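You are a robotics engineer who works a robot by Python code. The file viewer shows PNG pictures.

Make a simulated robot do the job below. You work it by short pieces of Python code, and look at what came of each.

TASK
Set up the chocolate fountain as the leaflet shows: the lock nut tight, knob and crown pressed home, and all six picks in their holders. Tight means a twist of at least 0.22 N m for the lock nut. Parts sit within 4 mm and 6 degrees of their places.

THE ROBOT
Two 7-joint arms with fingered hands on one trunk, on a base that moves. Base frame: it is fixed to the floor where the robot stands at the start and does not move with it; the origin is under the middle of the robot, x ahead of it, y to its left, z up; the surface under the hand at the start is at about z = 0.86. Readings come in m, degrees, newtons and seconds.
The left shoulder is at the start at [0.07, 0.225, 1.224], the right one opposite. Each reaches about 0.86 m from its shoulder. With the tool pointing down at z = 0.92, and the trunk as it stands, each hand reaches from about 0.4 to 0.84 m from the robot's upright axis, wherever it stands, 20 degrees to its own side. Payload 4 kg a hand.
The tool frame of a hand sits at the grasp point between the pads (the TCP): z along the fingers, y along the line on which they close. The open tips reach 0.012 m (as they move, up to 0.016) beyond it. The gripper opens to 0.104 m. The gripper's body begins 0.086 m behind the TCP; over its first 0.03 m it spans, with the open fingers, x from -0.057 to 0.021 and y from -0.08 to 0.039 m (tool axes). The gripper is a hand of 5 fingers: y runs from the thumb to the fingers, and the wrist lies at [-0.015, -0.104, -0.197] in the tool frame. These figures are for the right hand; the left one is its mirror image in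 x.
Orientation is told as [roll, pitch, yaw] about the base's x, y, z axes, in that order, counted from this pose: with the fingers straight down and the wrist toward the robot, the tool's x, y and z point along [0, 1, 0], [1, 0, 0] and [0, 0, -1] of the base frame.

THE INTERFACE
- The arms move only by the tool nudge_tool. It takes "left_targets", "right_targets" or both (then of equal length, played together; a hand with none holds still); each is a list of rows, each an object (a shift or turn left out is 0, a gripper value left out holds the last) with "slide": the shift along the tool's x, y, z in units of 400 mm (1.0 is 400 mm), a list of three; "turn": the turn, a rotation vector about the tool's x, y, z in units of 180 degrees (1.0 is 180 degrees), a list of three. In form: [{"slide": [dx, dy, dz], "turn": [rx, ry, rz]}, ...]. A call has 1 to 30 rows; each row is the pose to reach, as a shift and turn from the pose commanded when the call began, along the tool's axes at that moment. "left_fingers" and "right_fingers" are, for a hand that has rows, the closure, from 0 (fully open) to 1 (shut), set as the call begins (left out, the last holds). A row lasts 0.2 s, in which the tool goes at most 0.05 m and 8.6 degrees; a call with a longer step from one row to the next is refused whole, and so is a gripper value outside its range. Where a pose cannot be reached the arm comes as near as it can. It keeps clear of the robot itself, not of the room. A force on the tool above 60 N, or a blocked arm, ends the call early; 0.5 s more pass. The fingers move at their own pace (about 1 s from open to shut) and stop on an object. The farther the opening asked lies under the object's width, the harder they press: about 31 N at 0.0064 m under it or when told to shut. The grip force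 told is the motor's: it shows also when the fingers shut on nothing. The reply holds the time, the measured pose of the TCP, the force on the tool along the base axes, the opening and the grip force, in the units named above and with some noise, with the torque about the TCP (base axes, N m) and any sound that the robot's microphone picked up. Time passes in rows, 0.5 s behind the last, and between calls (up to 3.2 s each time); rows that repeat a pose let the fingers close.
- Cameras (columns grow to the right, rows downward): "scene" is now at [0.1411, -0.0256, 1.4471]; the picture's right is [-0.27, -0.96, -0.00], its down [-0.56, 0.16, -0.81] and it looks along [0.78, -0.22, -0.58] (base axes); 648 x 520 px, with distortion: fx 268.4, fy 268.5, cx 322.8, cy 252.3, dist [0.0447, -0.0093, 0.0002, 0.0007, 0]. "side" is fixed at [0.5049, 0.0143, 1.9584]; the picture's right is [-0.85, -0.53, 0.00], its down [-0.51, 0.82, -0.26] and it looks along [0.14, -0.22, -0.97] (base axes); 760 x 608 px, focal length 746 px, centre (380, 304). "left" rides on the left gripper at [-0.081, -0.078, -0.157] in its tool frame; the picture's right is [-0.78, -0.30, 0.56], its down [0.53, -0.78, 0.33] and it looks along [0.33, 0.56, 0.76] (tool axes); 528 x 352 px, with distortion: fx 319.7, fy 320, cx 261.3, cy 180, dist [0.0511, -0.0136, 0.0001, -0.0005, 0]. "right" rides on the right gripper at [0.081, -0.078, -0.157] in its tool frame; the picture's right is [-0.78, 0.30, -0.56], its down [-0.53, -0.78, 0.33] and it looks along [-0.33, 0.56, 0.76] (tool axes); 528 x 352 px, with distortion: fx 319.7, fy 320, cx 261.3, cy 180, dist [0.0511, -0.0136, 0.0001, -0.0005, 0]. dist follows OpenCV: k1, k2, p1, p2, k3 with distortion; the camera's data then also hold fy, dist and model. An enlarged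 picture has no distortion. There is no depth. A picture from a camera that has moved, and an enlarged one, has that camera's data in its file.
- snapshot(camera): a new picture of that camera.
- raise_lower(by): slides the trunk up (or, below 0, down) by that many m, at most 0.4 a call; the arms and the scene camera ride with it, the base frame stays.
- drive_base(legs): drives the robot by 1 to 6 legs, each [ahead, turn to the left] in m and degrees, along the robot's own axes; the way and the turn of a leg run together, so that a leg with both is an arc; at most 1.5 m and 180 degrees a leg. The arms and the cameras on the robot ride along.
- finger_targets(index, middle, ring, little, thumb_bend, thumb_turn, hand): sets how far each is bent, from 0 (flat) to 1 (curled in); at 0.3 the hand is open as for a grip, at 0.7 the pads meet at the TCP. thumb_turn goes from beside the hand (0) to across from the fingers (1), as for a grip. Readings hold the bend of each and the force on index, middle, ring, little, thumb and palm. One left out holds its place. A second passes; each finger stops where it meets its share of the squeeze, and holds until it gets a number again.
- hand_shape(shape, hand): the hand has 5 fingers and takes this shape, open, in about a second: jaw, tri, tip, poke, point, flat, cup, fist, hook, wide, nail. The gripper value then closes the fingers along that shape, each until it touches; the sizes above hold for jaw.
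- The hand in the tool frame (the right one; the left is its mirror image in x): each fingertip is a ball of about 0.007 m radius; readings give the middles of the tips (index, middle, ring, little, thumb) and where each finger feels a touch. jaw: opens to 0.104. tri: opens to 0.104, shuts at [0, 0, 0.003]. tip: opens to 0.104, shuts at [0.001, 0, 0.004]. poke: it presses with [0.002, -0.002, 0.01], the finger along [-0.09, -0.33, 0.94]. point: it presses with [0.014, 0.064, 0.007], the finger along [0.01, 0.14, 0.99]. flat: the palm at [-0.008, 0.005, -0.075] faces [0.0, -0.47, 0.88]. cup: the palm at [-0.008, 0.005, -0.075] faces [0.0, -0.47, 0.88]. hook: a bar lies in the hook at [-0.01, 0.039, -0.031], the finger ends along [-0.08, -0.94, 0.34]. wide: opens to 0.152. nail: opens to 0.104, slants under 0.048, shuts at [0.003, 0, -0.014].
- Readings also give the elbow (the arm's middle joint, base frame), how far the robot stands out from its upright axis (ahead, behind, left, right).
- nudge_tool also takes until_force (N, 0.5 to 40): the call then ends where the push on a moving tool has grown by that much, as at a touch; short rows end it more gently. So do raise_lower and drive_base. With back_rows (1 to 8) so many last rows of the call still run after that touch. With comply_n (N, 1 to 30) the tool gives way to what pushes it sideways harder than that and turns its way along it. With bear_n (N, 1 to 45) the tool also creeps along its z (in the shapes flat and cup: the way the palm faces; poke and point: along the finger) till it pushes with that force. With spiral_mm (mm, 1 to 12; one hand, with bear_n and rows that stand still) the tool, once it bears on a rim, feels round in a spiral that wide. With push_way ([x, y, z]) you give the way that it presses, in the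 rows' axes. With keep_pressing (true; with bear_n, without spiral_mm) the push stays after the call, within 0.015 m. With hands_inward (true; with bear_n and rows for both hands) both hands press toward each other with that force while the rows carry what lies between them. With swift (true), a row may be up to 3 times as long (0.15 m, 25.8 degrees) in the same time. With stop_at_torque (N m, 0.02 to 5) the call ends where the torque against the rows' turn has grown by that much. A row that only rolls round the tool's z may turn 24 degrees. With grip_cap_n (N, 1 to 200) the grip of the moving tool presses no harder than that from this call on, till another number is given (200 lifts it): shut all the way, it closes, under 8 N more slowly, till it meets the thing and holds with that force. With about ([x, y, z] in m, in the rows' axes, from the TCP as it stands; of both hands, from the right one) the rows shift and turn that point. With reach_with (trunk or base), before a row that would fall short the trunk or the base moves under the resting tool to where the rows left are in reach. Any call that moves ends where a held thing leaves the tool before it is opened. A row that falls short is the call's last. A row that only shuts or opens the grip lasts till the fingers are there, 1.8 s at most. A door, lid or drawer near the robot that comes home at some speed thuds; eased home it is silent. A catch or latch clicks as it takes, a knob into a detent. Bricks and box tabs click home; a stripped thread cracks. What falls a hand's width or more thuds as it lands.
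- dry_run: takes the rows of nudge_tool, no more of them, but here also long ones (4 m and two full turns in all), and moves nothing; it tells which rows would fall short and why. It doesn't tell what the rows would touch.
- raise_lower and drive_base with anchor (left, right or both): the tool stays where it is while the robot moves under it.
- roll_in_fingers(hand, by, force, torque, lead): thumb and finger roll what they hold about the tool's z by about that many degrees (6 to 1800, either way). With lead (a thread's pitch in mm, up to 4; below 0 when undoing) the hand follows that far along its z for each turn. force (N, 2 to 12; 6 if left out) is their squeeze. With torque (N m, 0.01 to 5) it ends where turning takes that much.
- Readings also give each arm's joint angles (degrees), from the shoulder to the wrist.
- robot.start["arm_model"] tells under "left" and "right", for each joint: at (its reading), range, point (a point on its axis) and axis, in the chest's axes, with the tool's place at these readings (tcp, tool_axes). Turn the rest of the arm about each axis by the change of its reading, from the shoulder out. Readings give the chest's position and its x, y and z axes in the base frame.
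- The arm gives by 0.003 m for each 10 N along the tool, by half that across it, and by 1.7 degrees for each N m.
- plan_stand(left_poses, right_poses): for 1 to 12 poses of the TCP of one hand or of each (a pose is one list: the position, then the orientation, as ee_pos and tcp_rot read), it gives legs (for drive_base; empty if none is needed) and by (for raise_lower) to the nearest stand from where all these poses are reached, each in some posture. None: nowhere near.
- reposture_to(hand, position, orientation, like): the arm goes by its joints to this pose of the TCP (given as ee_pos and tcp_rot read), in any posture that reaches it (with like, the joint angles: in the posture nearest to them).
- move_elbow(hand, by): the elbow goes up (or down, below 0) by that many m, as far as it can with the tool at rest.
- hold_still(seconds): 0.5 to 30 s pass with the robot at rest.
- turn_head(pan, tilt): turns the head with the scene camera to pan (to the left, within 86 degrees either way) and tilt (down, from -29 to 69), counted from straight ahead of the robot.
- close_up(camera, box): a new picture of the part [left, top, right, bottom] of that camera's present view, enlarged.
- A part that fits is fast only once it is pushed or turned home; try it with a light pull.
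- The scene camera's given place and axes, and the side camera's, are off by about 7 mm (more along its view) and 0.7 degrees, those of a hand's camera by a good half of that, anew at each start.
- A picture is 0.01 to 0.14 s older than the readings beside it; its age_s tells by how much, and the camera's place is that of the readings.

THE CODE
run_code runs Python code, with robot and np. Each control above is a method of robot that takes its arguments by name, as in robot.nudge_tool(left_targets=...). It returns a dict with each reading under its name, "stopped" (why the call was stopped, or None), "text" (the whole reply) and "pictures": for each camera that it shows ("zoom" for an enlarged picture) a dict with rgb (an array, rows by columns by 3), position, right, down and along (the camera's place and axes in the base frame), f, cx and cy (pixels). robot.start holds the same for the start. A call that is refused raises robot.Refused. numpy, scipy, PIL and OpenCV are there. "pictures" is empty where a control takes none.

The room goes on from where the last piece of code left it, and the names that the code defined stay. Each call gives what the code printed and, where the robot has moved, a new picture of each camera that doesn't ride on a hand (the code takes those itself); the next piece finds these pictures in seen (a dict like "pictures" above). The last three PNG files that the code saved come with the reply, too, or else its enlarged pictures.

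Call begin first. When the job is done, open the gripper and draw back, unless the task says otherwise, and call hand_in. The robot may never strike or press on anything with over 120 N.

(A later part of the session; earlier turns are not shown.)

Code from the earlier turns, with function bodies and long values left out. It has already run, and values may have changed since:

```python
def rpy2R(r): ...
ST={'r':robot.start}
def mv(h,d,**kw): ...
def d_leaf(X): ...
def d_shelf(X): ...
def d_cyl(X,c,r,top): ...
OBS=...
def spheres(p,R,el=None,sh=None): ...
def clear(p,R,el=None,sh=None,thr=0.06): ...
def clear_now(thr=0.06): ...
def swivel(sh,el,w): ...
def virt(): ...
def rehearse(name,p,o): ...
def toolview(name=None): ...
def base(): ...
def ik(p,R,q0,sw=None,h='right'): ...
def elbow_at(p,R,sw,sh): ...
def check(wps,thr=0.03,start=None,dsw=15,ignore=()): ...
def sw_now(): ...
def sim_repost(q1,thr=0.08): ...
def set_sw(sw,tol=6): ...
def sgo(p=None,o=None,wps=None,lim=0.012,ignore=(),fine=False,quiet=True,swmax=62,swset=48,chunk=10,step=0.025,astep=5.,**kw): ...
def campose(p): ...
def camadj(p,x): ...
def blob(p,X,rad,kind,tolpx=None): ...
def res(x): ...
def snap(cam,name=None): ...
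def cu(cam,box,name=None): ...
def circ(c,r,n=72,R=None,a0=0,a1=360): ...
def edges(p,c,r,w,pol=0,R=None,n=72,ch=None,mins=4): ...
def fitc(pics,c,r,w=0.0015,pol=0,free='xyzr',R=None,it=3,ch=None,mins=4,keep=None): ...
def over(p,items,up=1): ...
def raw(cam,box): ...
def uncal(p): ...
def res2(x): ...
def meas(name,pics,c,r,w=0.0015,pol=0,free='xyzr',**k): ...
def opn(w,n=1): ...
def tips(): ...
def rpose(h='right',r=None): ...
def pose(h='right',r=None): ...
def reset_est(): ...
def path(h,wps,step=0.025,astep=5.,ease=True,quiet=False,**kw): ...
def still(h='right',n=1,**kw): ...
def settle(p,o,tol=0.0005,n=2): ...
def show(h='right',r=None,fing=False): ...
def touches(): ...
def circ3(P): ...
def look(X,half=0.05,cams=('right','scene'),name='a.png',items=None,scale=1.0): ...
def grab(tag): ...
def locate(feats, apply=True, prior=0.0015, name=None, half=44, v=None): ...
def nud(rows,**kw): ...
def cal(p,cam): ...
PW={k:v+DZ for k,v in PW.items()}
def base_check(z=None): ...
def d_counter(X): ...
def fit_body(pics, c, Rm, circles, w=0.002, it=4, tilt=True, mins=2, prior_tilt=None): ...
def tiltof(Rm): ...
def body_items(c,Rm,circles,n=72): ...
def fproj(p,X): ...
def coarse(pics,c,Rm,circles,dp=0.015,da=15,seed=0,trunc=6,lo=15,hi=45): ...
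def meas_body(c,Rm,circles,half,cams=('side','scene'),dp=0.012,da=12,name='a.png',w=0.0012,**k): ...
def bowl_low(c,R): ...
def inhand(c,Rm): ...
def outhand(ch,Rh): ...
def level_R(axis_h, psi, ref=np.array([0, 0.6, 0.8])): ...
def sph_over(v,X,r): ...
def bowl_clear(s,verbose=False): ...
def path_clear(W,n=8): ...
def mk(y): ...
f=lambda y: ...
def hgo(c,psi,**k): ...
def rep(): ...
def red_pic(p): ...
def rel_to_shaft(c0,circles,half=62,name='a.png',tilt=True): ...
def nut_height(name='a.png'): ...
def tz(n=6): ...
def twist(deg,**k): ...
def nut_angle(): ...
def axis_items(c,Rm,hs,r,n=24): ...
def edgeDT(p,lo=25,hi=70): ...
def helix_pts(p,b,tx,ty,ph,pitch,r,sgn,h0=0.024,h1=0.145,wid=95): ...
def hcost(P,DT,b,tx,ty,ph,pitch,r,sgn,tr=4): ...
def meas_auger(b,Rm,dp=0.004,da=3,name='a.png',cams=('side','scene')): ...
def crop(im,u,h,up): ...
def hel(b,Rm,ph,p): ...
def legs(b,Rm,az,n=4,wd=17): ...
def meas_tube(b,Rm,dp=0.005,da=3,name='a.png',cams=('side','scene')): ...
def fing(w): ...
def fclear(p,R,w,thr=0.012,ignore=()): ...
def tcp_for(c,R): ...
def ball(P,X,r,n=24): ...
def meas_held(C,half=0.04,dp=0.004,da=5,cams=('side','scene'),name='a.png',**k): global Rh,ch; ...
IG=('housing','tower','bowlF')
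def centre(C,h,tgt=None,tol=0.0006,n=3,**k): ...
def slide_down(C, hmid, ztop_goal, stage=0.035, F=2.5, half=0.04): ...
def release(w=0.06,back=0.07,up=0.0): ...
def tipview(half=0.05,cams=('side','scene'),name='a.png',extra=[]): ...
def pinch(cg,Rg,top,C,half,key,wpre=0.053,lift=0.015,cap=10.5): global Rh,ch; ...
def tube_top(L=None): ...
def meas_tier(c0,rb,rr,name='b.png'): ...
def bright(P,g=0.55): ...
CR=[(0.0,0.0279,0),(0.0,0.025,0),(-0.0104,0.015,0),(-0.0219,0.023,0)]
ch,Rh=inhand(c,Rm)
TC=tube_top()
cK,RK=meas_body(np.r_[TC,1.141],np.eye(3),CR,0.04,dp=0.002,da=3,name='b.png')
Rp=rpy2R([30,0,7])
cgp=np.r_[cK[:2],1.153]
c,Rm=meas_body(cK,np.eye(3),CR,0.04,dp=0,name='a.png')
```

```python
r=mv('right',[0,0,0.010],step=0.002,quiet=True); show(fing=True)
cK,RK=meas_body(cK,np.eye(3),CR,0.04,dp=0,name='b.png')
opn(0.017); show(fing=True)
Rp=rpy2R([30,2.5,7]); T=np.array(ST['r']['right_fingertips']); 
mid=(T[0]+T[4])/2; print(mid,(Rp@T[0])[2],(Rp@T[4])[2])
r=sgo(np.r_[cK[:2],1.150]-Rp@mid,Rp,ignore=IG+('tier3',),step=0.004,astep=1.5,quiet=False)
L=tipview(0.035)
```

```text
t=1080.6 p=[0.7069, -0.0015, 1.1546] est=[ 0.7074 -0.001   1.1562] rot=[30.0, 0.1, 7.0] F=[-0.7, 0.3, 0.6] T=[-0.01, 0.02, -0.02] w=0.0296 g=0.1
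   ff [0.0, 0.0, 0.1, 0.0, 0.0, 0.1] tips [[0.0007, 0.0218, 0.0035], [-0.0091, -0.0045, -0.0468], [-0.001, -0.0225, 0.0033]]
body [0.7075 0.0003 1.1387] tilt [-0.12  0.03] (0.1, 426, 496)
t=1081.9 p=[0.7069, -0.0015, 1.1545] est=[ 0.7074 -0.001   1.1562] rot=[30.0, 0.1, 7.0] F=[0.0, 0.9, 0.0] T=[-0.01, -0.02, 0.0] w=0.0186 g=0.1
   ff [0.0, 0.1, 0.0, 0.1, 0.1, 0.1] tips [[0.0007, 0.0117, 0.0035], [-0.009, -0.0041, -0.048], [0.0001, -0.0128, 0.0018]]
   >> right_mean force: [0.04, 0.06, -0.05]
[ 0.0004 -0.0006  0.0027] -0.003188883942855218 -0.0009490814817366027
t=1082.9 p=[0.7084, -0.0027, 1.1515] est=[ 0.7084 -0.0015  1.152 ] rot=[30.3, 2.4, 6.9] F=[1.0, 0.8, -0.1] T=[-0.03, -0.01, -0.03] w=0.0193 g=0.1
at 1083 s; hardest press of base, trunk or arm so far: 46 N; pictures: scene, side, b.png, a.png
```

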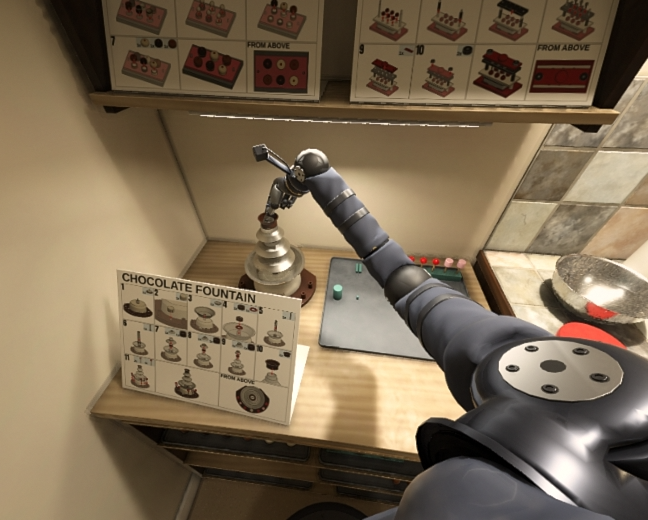

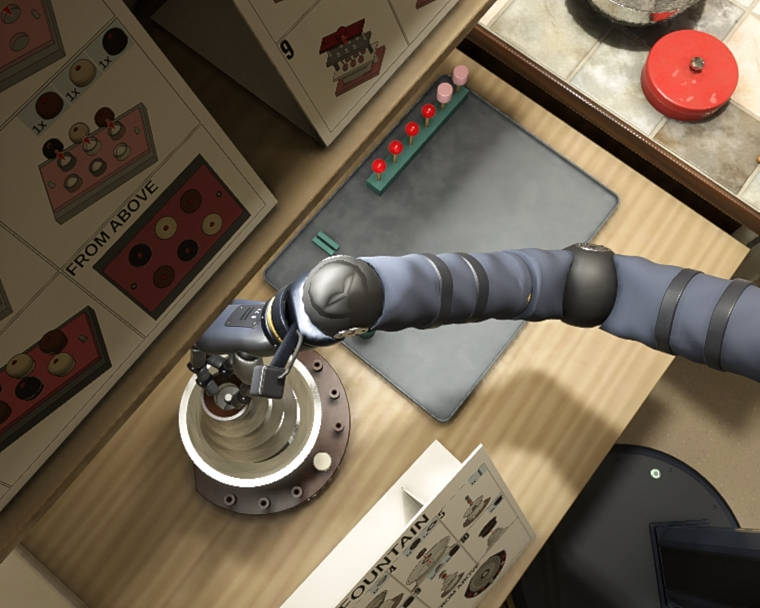

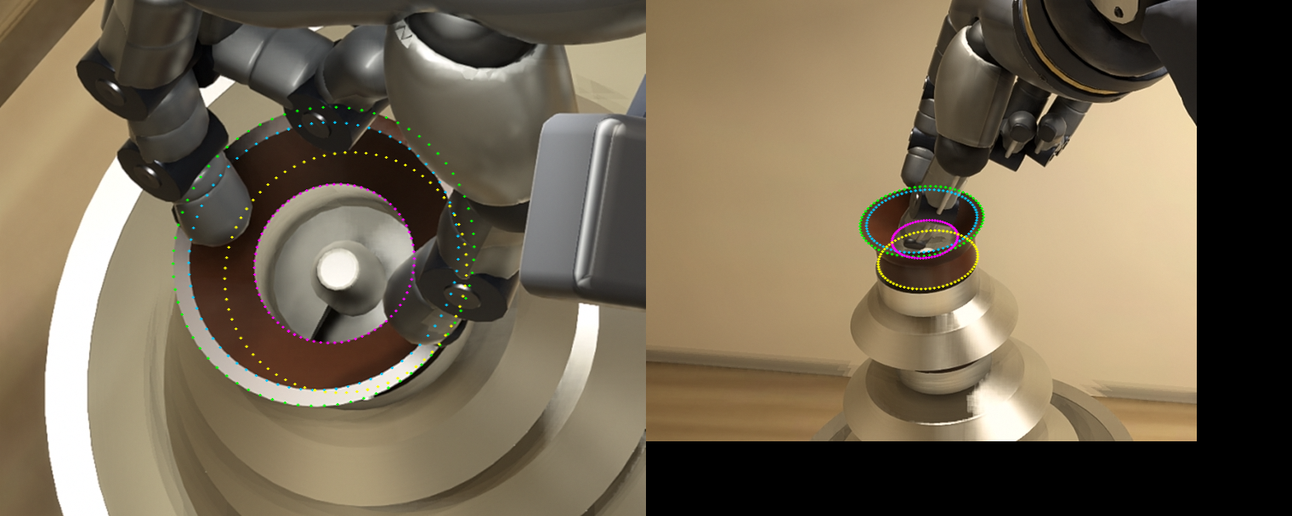

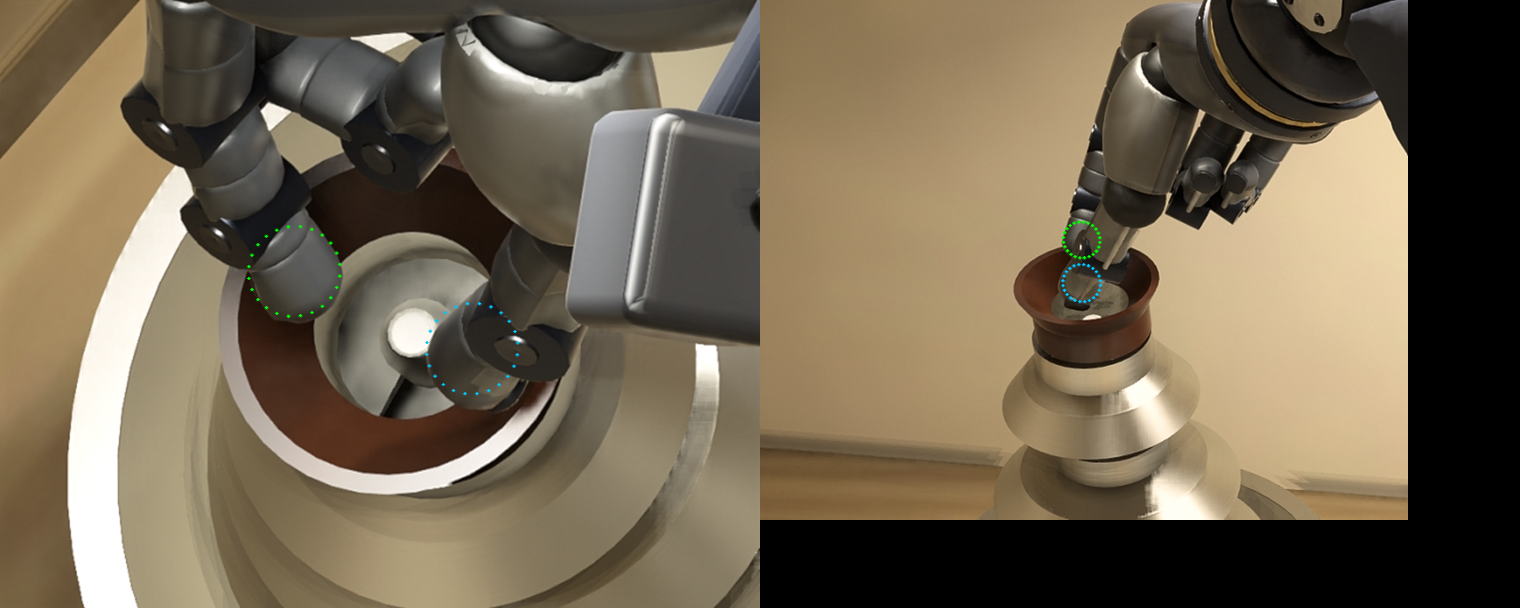

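```python
r=mv('right',[0,0,-0.016],step=0.001,until_force=3); show(fing=True)
r=mv('right',[0,0,-0.002],step=0.0005,until_force=4); show(fing=True)
c,Rm=meas_body(cK,np.eye(3),CR,0.04,dp=0,name='a.png')
```

```text
t=1086.7 p=[0.708, -0.0018, 1.1415] est=[ 0.7084 -0.0015  1.1415] rot=[30.2, 2.4, 7.1] F=[1.2, -0.1, 3.0] T=[0.0, -0.05, -0.02] w=0.0129 g=0.1
   >> heard: snap | stopped in row 17 (right hand): the force on the tool changed by as much as was asked; the commanded pose now lies on the row's line, as far along as the tool got | right_touch: [[-0.0049, 0.019, 0.0048], -, -, -, [-0.0065, -0.0152, 0.0108]]
t=1086.7 p=[0.708, -0.0018, 1.1415] est=[ 0.7084 -0.0015  1.1415] rot=[30.2, 2.4, 7.1] F=[1.2, -0.1, 3.0] T=[0.0, -0.05, -0.02] w=0.0129 g=0.1
   ff [2.8, 0.0, 0.0, 0.0, 3.9, 0.0] tips [[0.0003, 0.0137, 0.0037], [-0.0089, -0.0041, -0.0474], [0.0004, -0.0132, 0.0027]]
   >> heard: snap | stopped in row 17 (right hand): the force on the tool changed by as much as was asked; the commanded pose now lies on the row's line, as far along as the tool got | right_touch: [[-0.0049, 0.019, 0.0048], -, -, -, [-0.0065, -0.0152, 0.0108]]
t=1088.6 p=[0.7081, -0.0027, 1.1446] est=[ 0.7084 -0.0015  1.1446] rot=[30.4, 1.9, 6.8] F=[0.8, 0.3, 3.7] T=[-0.06, 0.02, -0.03] w=0.0194 g=0.1
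   >> stopped in row 6 (right hand): the force on the tool changed by as much as was asked; the commanded pose now lies on the row's line, as far along as the tool got | right_touch: [[-0.0053, 0.022, 0.0052], -, -, -, [-0.0053, -0.02, 0.0089]]
t=1088.6 p=[0.7081, -0.0027, 1.1446] est=[ 0.7084 -0.0015  1.1446] rot=[30.4, 1.9, 6.8] F=[0.8, 0.3, 3.7] T=[-0.06, 0.02, -0.03] w=0.0194 g=0.1
   ff [4.0, 0.0, 0.0, 0.1, 5.3, 0.0] tips [[0.0, 0.0158, 0.0041], [-0.0092, -0.0028, -0.047], [-0.0007, -0.0168, 0.0028]]
   >> stopped in row 6 (right hand): the force on the tool changed by as much as was asked; the commanded pose now lies on the row's line, as far along as the tool got | right_touch: [[-0.0053, 0.022, 0.0052], -, -, -, [-0.0053, -0.02, 0.0089]]
body [0.7065 0.0003 1.1391] tilt [-0.47 -0.11] (0.11, 406, 487)
at 1089 s; hardest press of base, trunk or arm so far: 46 N; pictures: scene, side, a.png
```

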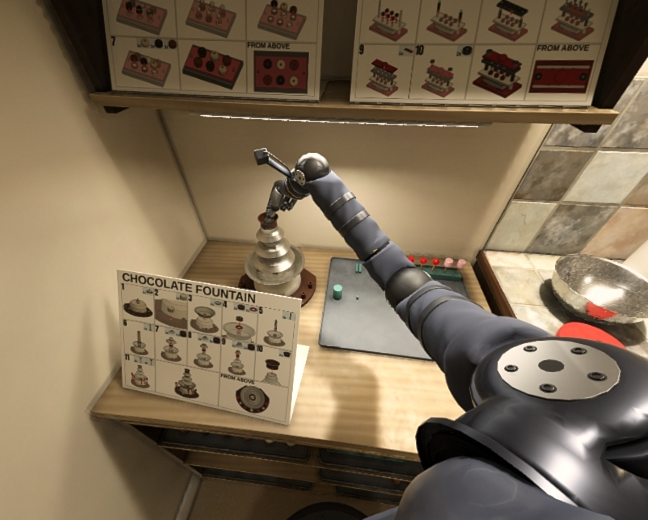

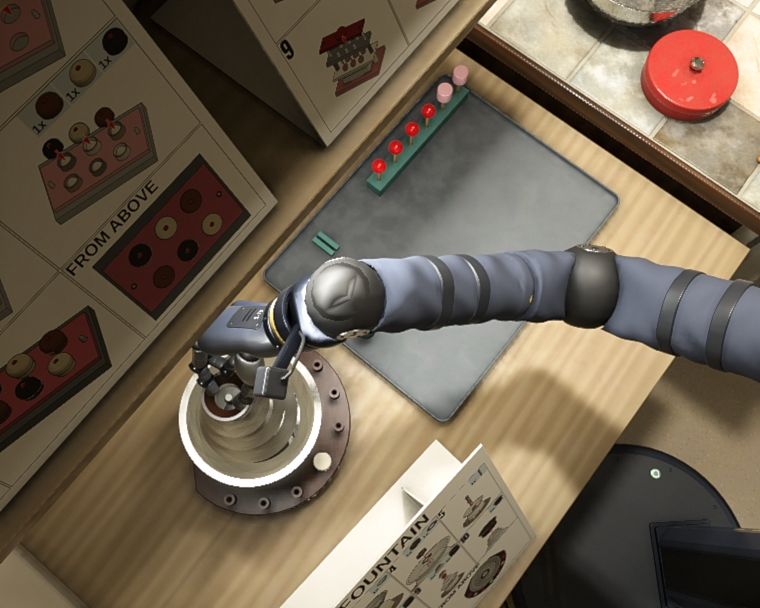

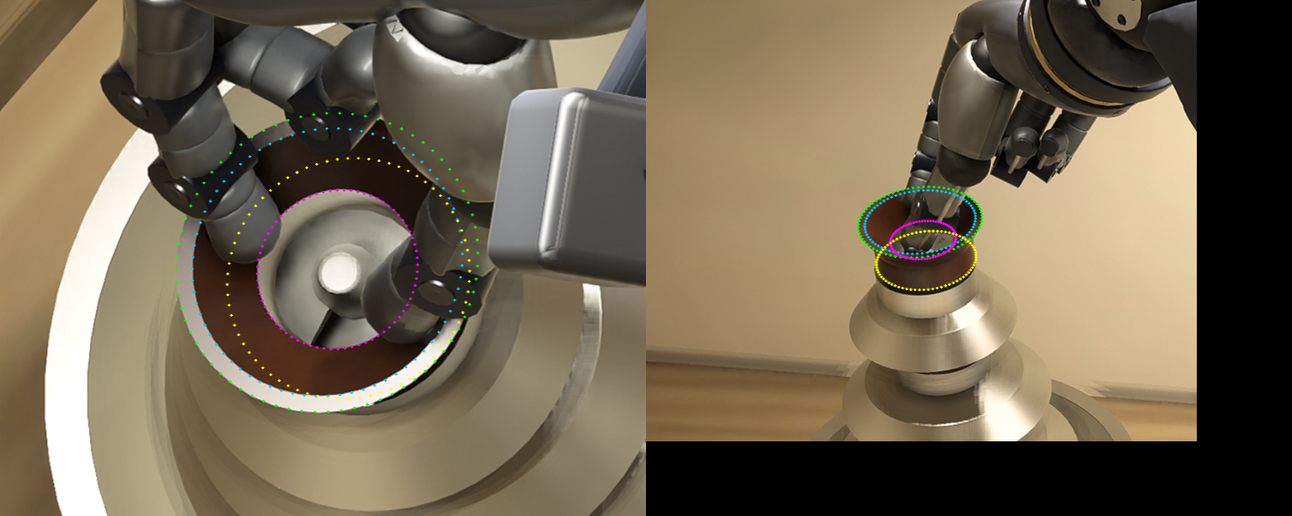

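```python
r=mv('right',[0,0,-0.006],step=0.0005,until_force=9); show(fing=True)
c,Rm=meas_body(cK,np.eye(3),CR,0.04,dp=0,name='b.png')
r=mv('right',[0,0,0.018],step=0.003,quiet=True); show(fing=True)
cK2,RK2=meas_body(cK,np.eye(3),CR,0.04,dp=0,name='a.png')
```

```text
t=1092.8 p=[0.7091, -0.0016, 1.1432] est=[ 0.7084 -0.0015  1.1386] rot=[30.4, 2.0, 6.8] F=[0.6, 0.5, 9.3] T=[0.01, -0.03, -0.06] w=0.0178 g=0.1
   >> right_touch: [[-0.0047, 0.0208, 0.0049], -, -, -, [-0.0039, -0.0204, 0.0069]]
t=1092.8 p=[0.7091, -0.0016, 1.1432] est=[ 0.7084 -0.0015  1.1386] rot=[30.4, 2.0, 6.8] F=[0.6, 0.5, 9.3] T=[0.01, -0.03, -0.06] w=0.0178 g=0.1
   ff [5.5, 0.0, 0.1, 0.0, 5.4, 0.0] tips [[-0.0001, 0.0153, 0.0037], [-0.0088, -0.0042, -0.0466], [0.0008, -0.0159, 0.002]]
   >> right_touch: [[-0.0047, 0.0208, 0.0049], -, -, -, [-0.0039, -0.0204, 0.0069]]
body [0.7076 0.0005 1.1389] tilt [-0.13 -0.  ] (0.1, 407, 486)
t=1094.9 p=[0.708, -0.0023, 1.1531] est=[ 0.7083 -0.0016  1.156 ] rot=[30.1, 2.4, 6.9] F=[0.4, 0.0, -0.6] T=[0.02, 0.01, 0.05] w=0.0168 g=0.0
   ff [0.1, 0.1, 0.0, 0.0, 0.0, 0.0] tips [[0.0004, 0.0154, 0.0049], [-0.0088, -0.0042, -0.0466], [0.0004, -0.0189, 0.004]]
body [0.7074 0.0007 1.1391] tilt [-0.05 -0.  ] (0.1, 409, 494)
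at 1095 s; hardest press of base, trunk or arm so far: 46 N; pictures: scene, side, b.png, a.png
```

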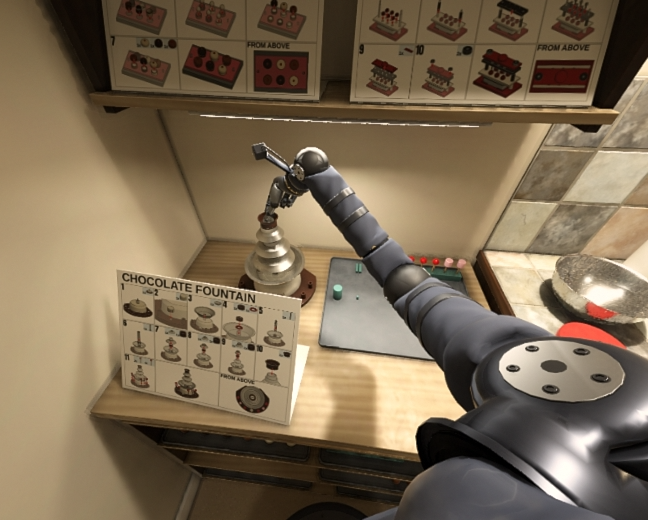

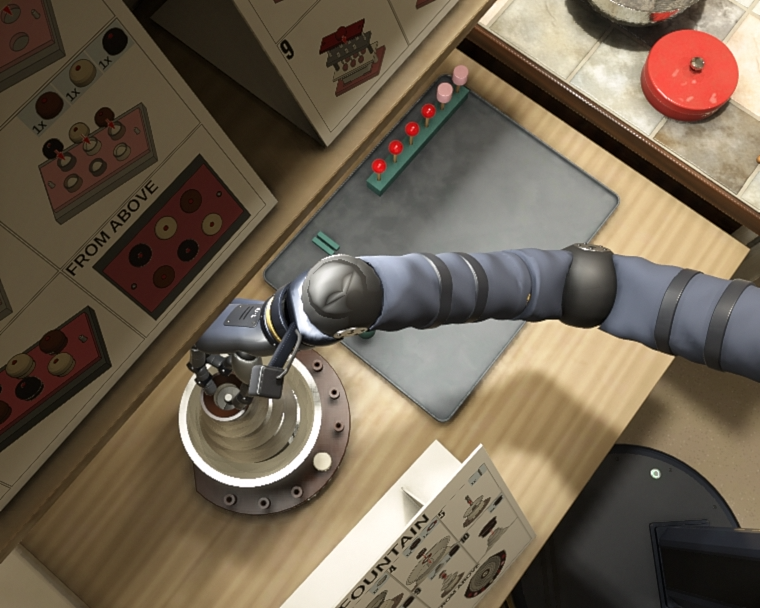

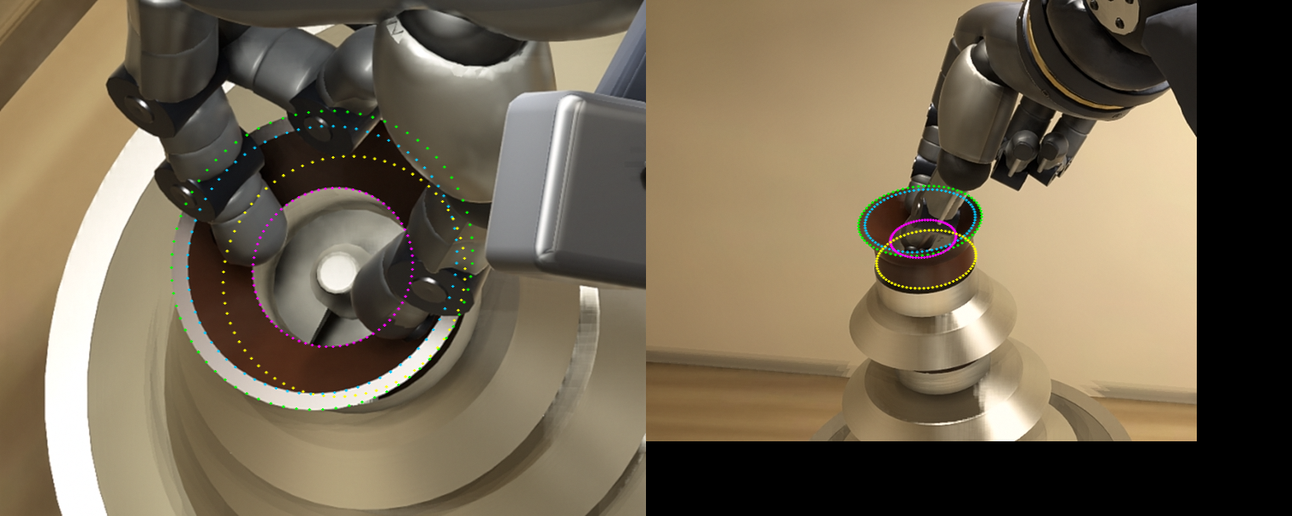

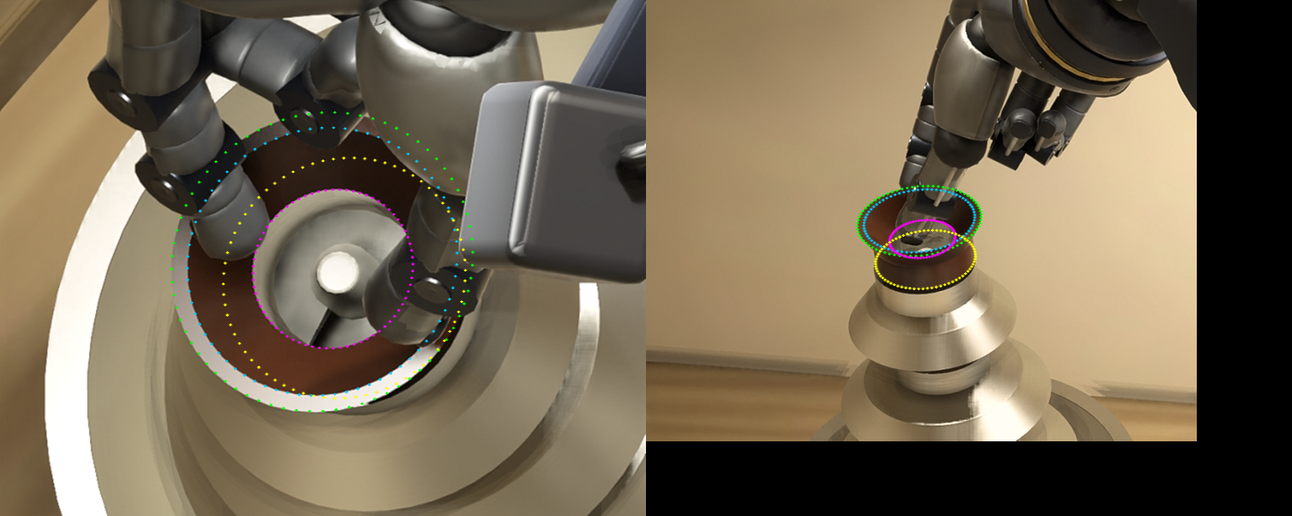

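```python
r=mv('right',[0,0,0.004],step=0.003,quiet=True)
opn(0.028); Rp=rpy2R([30,0,7])
r=sgo([0.7075,-0.0009,1.157],Rp,ignore=IG+('tier3',),step=0.004,astep=1.5)
r=mv('right',[0,0,-0.009],step=0.001,until_force=2.5); show(fing=True)
r=mv('right',[0,0,-0.002],step=0.0005,until_force=3); show(fing=True)
c,Rm=meas_body(cK,np.eye(3),CR,0.04,dp=0.001,da=4,name='a.png')
r=mv('right',[0,0,0.012],step=0.003,quiet=True)
c,Rm=meas_body(cK,np.eye(3),CR,0.04,dp=0,name=None)
```

```text
t=1104.6 p=[0.7074, -0.0011, 1.1492] est=[ 0.7075 -0.0008  1.1492] rot=[29.9, 0.4, 6.9] F=[0.6, 0.5, 0.8] T=[0.0, -0.02, 0.0] w=0.0279 g=0.1
   >> stopped in row 11 (right hand): the force on the tool changed by as much as was asked; the commanded pose now lies on the row's line, as far along as the tool got | right_touch: [[-0.0052, 0.0236, 0.0085], -, -, -, [-0.0051, -0.0229, 0.0096]]
t=1104.6 p=[0.7074, -0.0011, 1.1492] est=[ 0.7075 -0.0008  1.1492] rot=[29.9, 0.4, 6.9] F=[0.6, 0.5, 0.8] T=[0.0, -0.02, 0.0] w=0.0279 g=0.1
   ff [1.0, 0.0, 0.0, 0.1, 1.6, 0.1] tips [[-0.0003, 0.0197, 0.0036], [-0.0082, -0.0036, -0.0475], [0.0001, -0.021, 0.0021]]
   >> stopped in row 11 (right hand): the force on the tool changed by as much as was asked; the commanded pose now lies on the row's line, as far along as the tool got | right_touch: [[-0.0052, 0.0236, 0.0085], -, -, -, [-0.0051, -0.0229, 0.0096]]
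t=1106.2 p=[0.7092, -0.0025, 1.1495] est=[ 0.7075 -0.0008  1.1495] rot=[29.9, 0.4, 6.9] F=[1.1, -0.4, 1.8] T=[-0.03, -0.04, 0.02] w=0.0285 g=0.0
   >> stopped in row 5 (right hand): the force on the tool changed by as much as was asked; the commanded pose now lies on the row's line, as far along as the tool got | right_touch: [[-0.0051, 0.0224, 0.0088], -, -, -, [-0.0052, -0.0236, 0.0105]]
t=1106.2 p=[0.7092, -0.0025, 1.1495] est=[ 0.7075 -0.0008  1.1495] rot=[29.9, 0.4, 6.9] F=[1.1, -0.4, 1.8] T=[-0.03, -0.04, 0.02] w=0.0285 g=0.0
   ff [1.8, 0.0, 0.1, 0.0, 2.5, 0.0] tips [[-0.0003, 0.0197, 0.0036], [-0.0082, -0.0036, -0.0475], [0.0001, -0.0222, 0.0034]]
   >> stopped in row 5 (right hand): the force on the tool changed by as much as was asked; the commanded pose now lies on the row's line, as far along as the tool got | right_touch: [[-0.0051, 0.0224, 0.0088], -, -, -, [-0.0052, -0.0236, 0.0105]]
body [0.7061 0.0001 1.1391] tilt [-0.55 -0.15] (0.1, 416, 490)
body [0.7073 0.0008 1.139 ] tilt [-0.06 -0.01] (0.09, 422, 503)
at 1108 s; hardest press of base, trunk or arm so far: 46 N; pictures: scene, side, a.png
```

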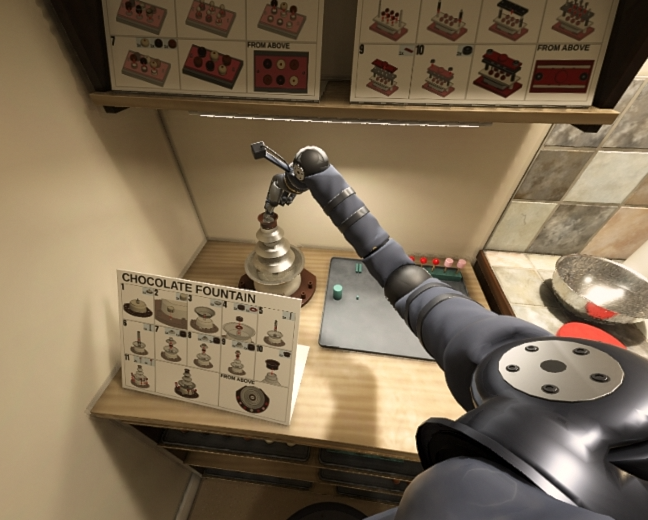

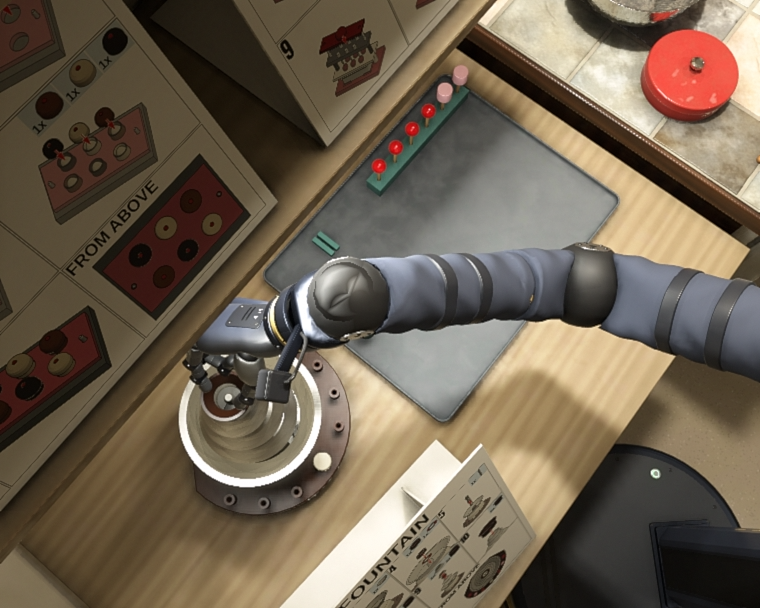

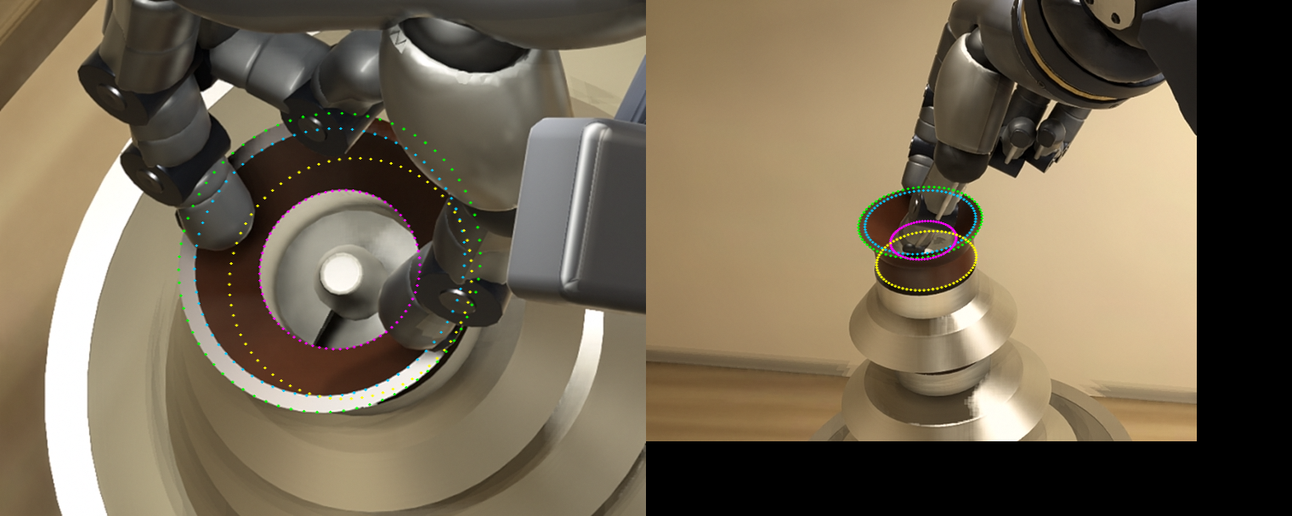

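```python
opn(0.06); p,R=pose(); T=np.array(ST['r']['right_fingertips']); nail=T[4]+np.array([-0.005,-0.0025,0.0085]); 
yv=R[:,1].copy(); yv[2]=0; yv/=np.linalg.norm(yv)
tgt=np.r_[cK2[:2],1.139]-yv*0.025
r=sgo(tgt-R@nail+[0,0,0.006],R,ignore=IG+('tier3',),step=0.004,astep=1.5)
r=mv('right',[0,0,-0.009],step=0.001,until_force=2); show(fing=True)
r=mv('right',[0,0,-0.0015],step=0.0005,until_force=2.5); show(fing=True)
c,Rm=meas_body(cK,np.eye(3),CR,0.04,dp=0.001,da=5,name='a.png')
r=mv('right',[0,0,0.012],step=0.003,quiet=True)
c,Rm=meas_body(cK,np.eye(3),CR,0.04,dp=0,name=None)
```

```text
t=1113.3 p=[0.7217, -0.0002, 1.1506] est=[0.7227 0.     1.1506] rot=[29.9, 0.5, 6.9] F=[0.1, 1.2, -0.9] T=[0.01, 0.01, 0.02] w=0.0593 g=0.0
   >> stopped in row 12 (right hand): the force on the tool changed by as much as was asked; the commanded pose now lies on the row's line, as far along as the tool got
t=1113.3 p=[0.7217, -0.0002, 1.1506] est=[0.7227 0.     1.1506] rot=[29.9, 0.5, 6.9] F=[0.1, 1.2, -0.9] T=[0.01, 0.01, 0.02] w=0.0593 g=0.0
   ff [0.1, 0.0, 0.1, 0.0, 0.1, 0.0] tips [[0.0, 0.0377, 0.0034], [-0.0088, -0.0039, -0.0465], [0.0008, -0.0376, 0.0037]]
   >> stopped in row 12 (right hand): the force on the tool changed by as much as was asked; the commanded pose now lies on the row's line, as far along as the tool got
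t=1114.6 p=[0.7228, 0.0, 1.1503] est=[0.7227 0.     1.1493] rot=[29.9, 0.5, 6.9] F=[-1.0, 0.1, -0.9] T=[-0.01, -0.03, 0.05] w=0.0604 g=0.1
   >> right_touch: [-, -, -, -, [-0.0027, -0.0419, 0.0108]]
t=1114.6 p=[0.7228, 0.0, 1.1503] est=[0.7227 0.     1.1493] rot=[29.9, 0.5, 6.9] F=[-1.0, 0.1, -0.9] T=[-0.01, -0.03, 0.05] w=0.0604 g=0.1
   ff [0.0, 0.0, 0.0, 0.0, 0.5, 0.0] tips [[0.0, 0.0377, 0.0034], [-0.0088, -0.0039, -0.0465], [0.0008, -0.0376, 0.0037]]
   >> right_touch: [-, -, -, -, [-0.0027, -0.0419, 0.0108]]
body [0.7073 0.0008 1.139 ] tilt [-0.06 -0.03] (0.09, 422, 485)
body [0.7073 0.0008 1.1391] tilt [-0.07 -0.05] (0.09, 439, 507)
at 1116 s; hardest press of base, trunk or arm so far: 46 N; pictures: scene, side, a.png
```

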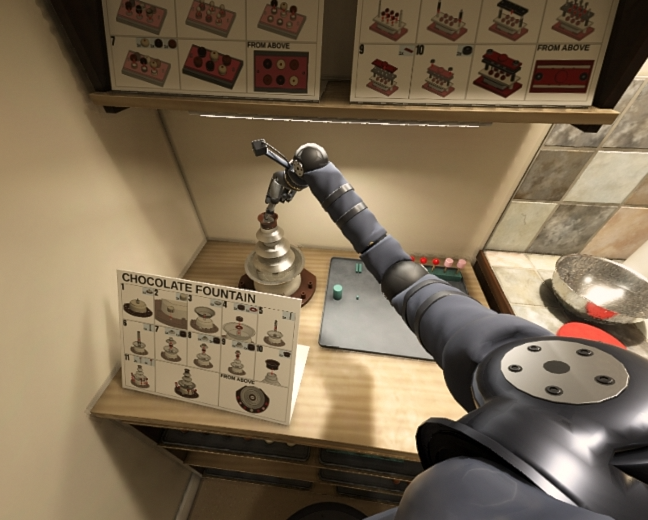

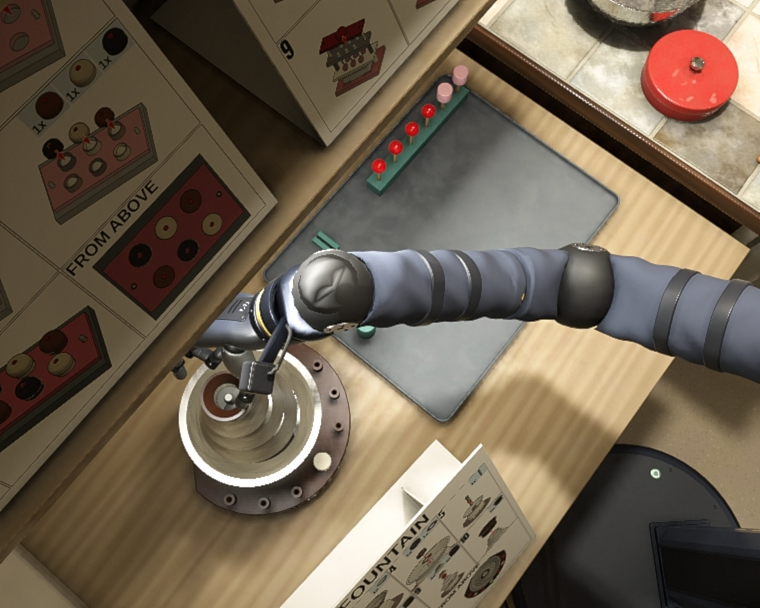

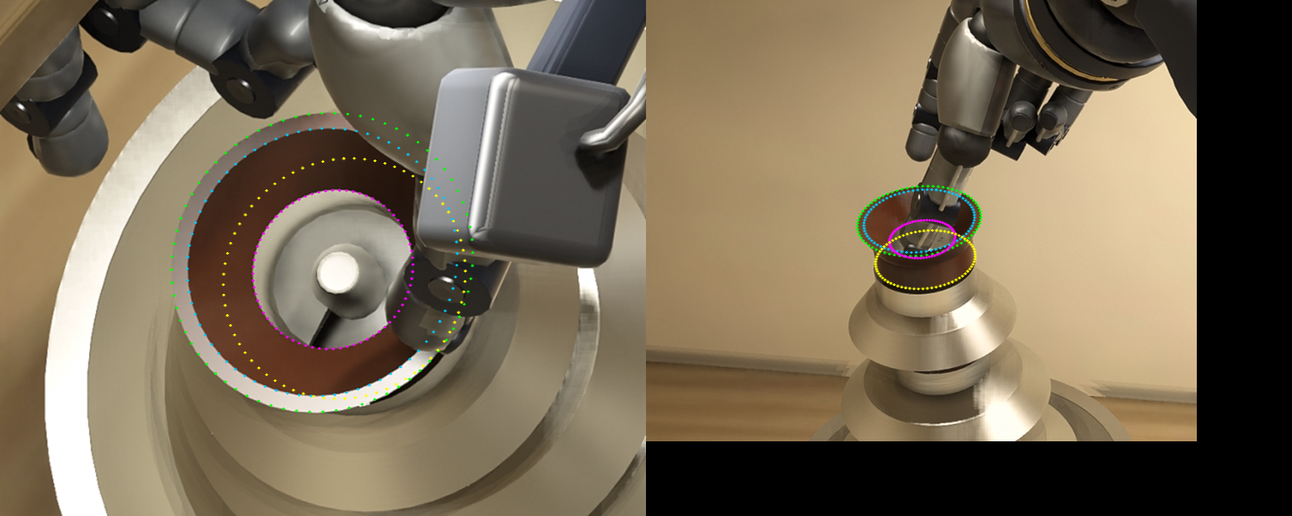

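```python
r=mv('right',[0,0,-0.010],step=0.002,quiet=True)
for i in range(3):
    r=mv('right',[0,0,-0.0016],step=0.0008,quiet=True); print(r['right_wrist_force'],r['right_finger forces'])
    if r['right_finger forces'][4]>2.2: break
show(fing=True)
c,Rm=meas_body(cK,np.eye(3),CR,0.04,dp=0.001,da=5,name='a.png')
r=mv('right',[0,0,0.014],step=0.003,quiet=True)
c,Rm=meas_body(cK,np.eye(3),CR,0.04,dp=0,name=None); print(clear_now())
```

```text
[0.1, 0.1, -0.2] [0.1, 0.0, 0.1, 0.0, 0.1, 0.0]
[1.4, 0.4, 1.9] [0.1, 0.1, 0.0, 0.0, 1.6, 0.0]
[0.5, -0.5, 2.9] [0.0, 0.0, 0.0, 0.0, 2.8, 0.0]
t=1120.9 p=[0.7226, -0.0008, 1.1476] est=[ 0.7226 -0.0002  1.1468] rot=[30.0, 0.1, 7.1] F=[0.5, -0.5, 2.9] T=[0.02, 0.11, -0.01] w=0.0597 g=0.1
   ff [0.0, 0.0, 0.0, 0.0, 2.8, 0.0] tips [[0.0, 0.0377, 0.0034], [-0.0088, -0.0039, -0.0465], [0.0, -0.0377, 0.0021]]
   >> right_touch: [-, -, -, -, [-0.0025, -0.0379, 0.0075]]
body [0.7073 0.0008 1.1389] tilt [-0.14  0.07] (0.09, 430, 493)
body [0.7073 0.0008 1.139 ] tilt [-0.1   0.01] (0.07, 445, 513)
{'shelf': (0.027, 'fore'), 'tower': (0.05, 'thumbmid')}
at 1123 s; hardest press of base, trunk or arm so far: 46 N; pictures: scene, side, a.png
```

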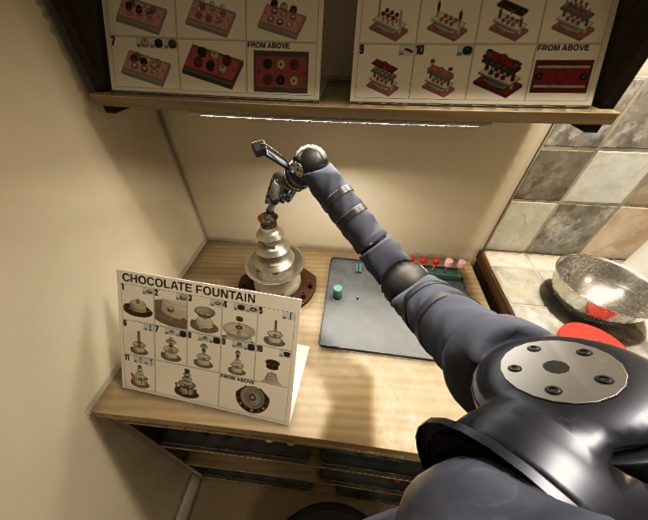

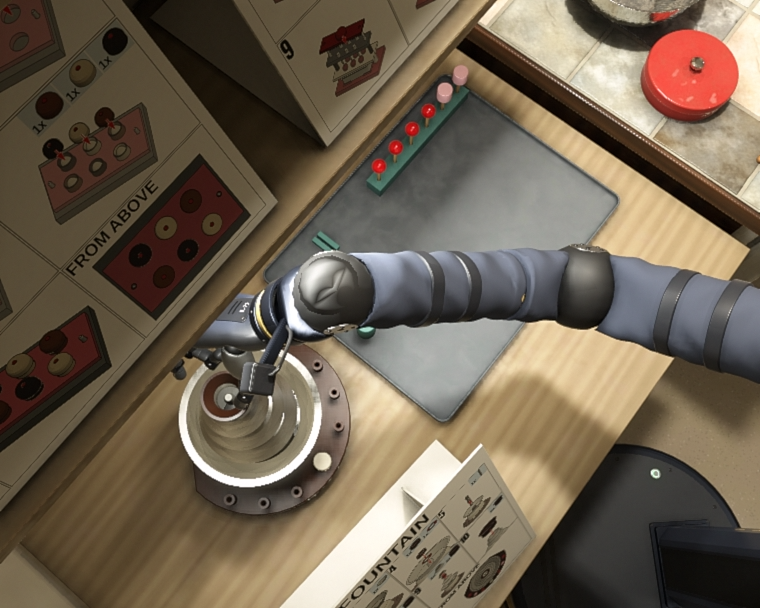

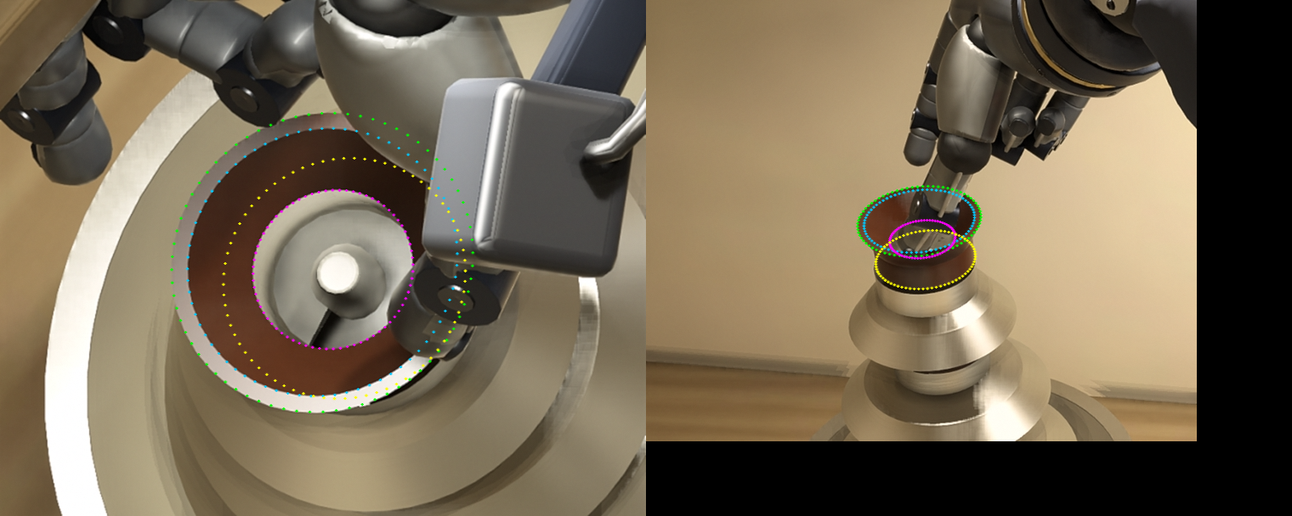

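```python
OBS['tower']=(TC,0.028,1.14)
p,R=pose()
r=sgo(wps=[(p+[-0.03,-0.08,0.0],R),([0.66,-0.2,1.12],[30,0,-10]),([0.63,-0.33,1.06],[25,0,-20])],step=0.015,quiet=False); print(sw_now(),r['right_joint angles'])
print({k:np.round(v,4) for k,v in PW.items()}); print(OBS.keys())
```

```text
t=1130.5 p=[0.6301, -0.33, 1.0591] est=[ 0.63   -0.33    1.0598] rot=[25.1, -0.1, -19.7] F=[-0.7, 1.0, 0.3] T=[-0.04, 0.0, -0.02] w=0.0617 g=0.1
44.30913331571036 [-13.7, 40.6, 31.1, 116.8, 32.4, -75.0, 57.8]
{'r1': array([ 0.7596, -0.4081,  0.9356]), 'r2': array([ 0.7543, -0.4477,  0.9356]), 'r3': array([ 0.749 , -0.4873,  0.9356]), 'r4': array([ 0.7437, -0.5269,  0.9356]), 'washer': array([ 0.681 , -0.5887,  0.8684]), 'knob': array([ 0.6179, -0.3764,  0.8795]), 'pin': array([0.5996, 0.0011, 0.8872]), 'R3': array([ 0.6802, -0.1096,  0.9006]), 'R2': array([ 0.6375, -0.0888,  0.9006]), 'R1': array([ 0.607 , -0.0524,  0.9006]), 'L1': array([0.6071, 0.0547, 0.9006]), 'L2': array([0.6376, 0.0911, 0.9006]), 'L3': array([0.6803, 0.1119, 0.9006]), 'tube': array([ 0.6523, -0.1978,  1.0531]), 't1': array([ 0.5256, -0.327 ,  0.8961]), 't2': array([ 0.5319, -0.2038,  0.8961]), 'hole': array([ 0.5284, -0.5002,  0.8684]), 'htop': array([0.7075, 0.001 , 0.9348])}
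dict_keys(['housing', 'pan', 'lid', 'bowlF', 'p5', 'p6', 'p1', 'p2', 'p3', 'p4', 'tower', 'tier1', 'peg1', 'peg2', 'bars', 'tier2', 'tier3'])
at 1131 s; hardest press of base, trunk or arm so far: 46 N; pictures: scene, side
```

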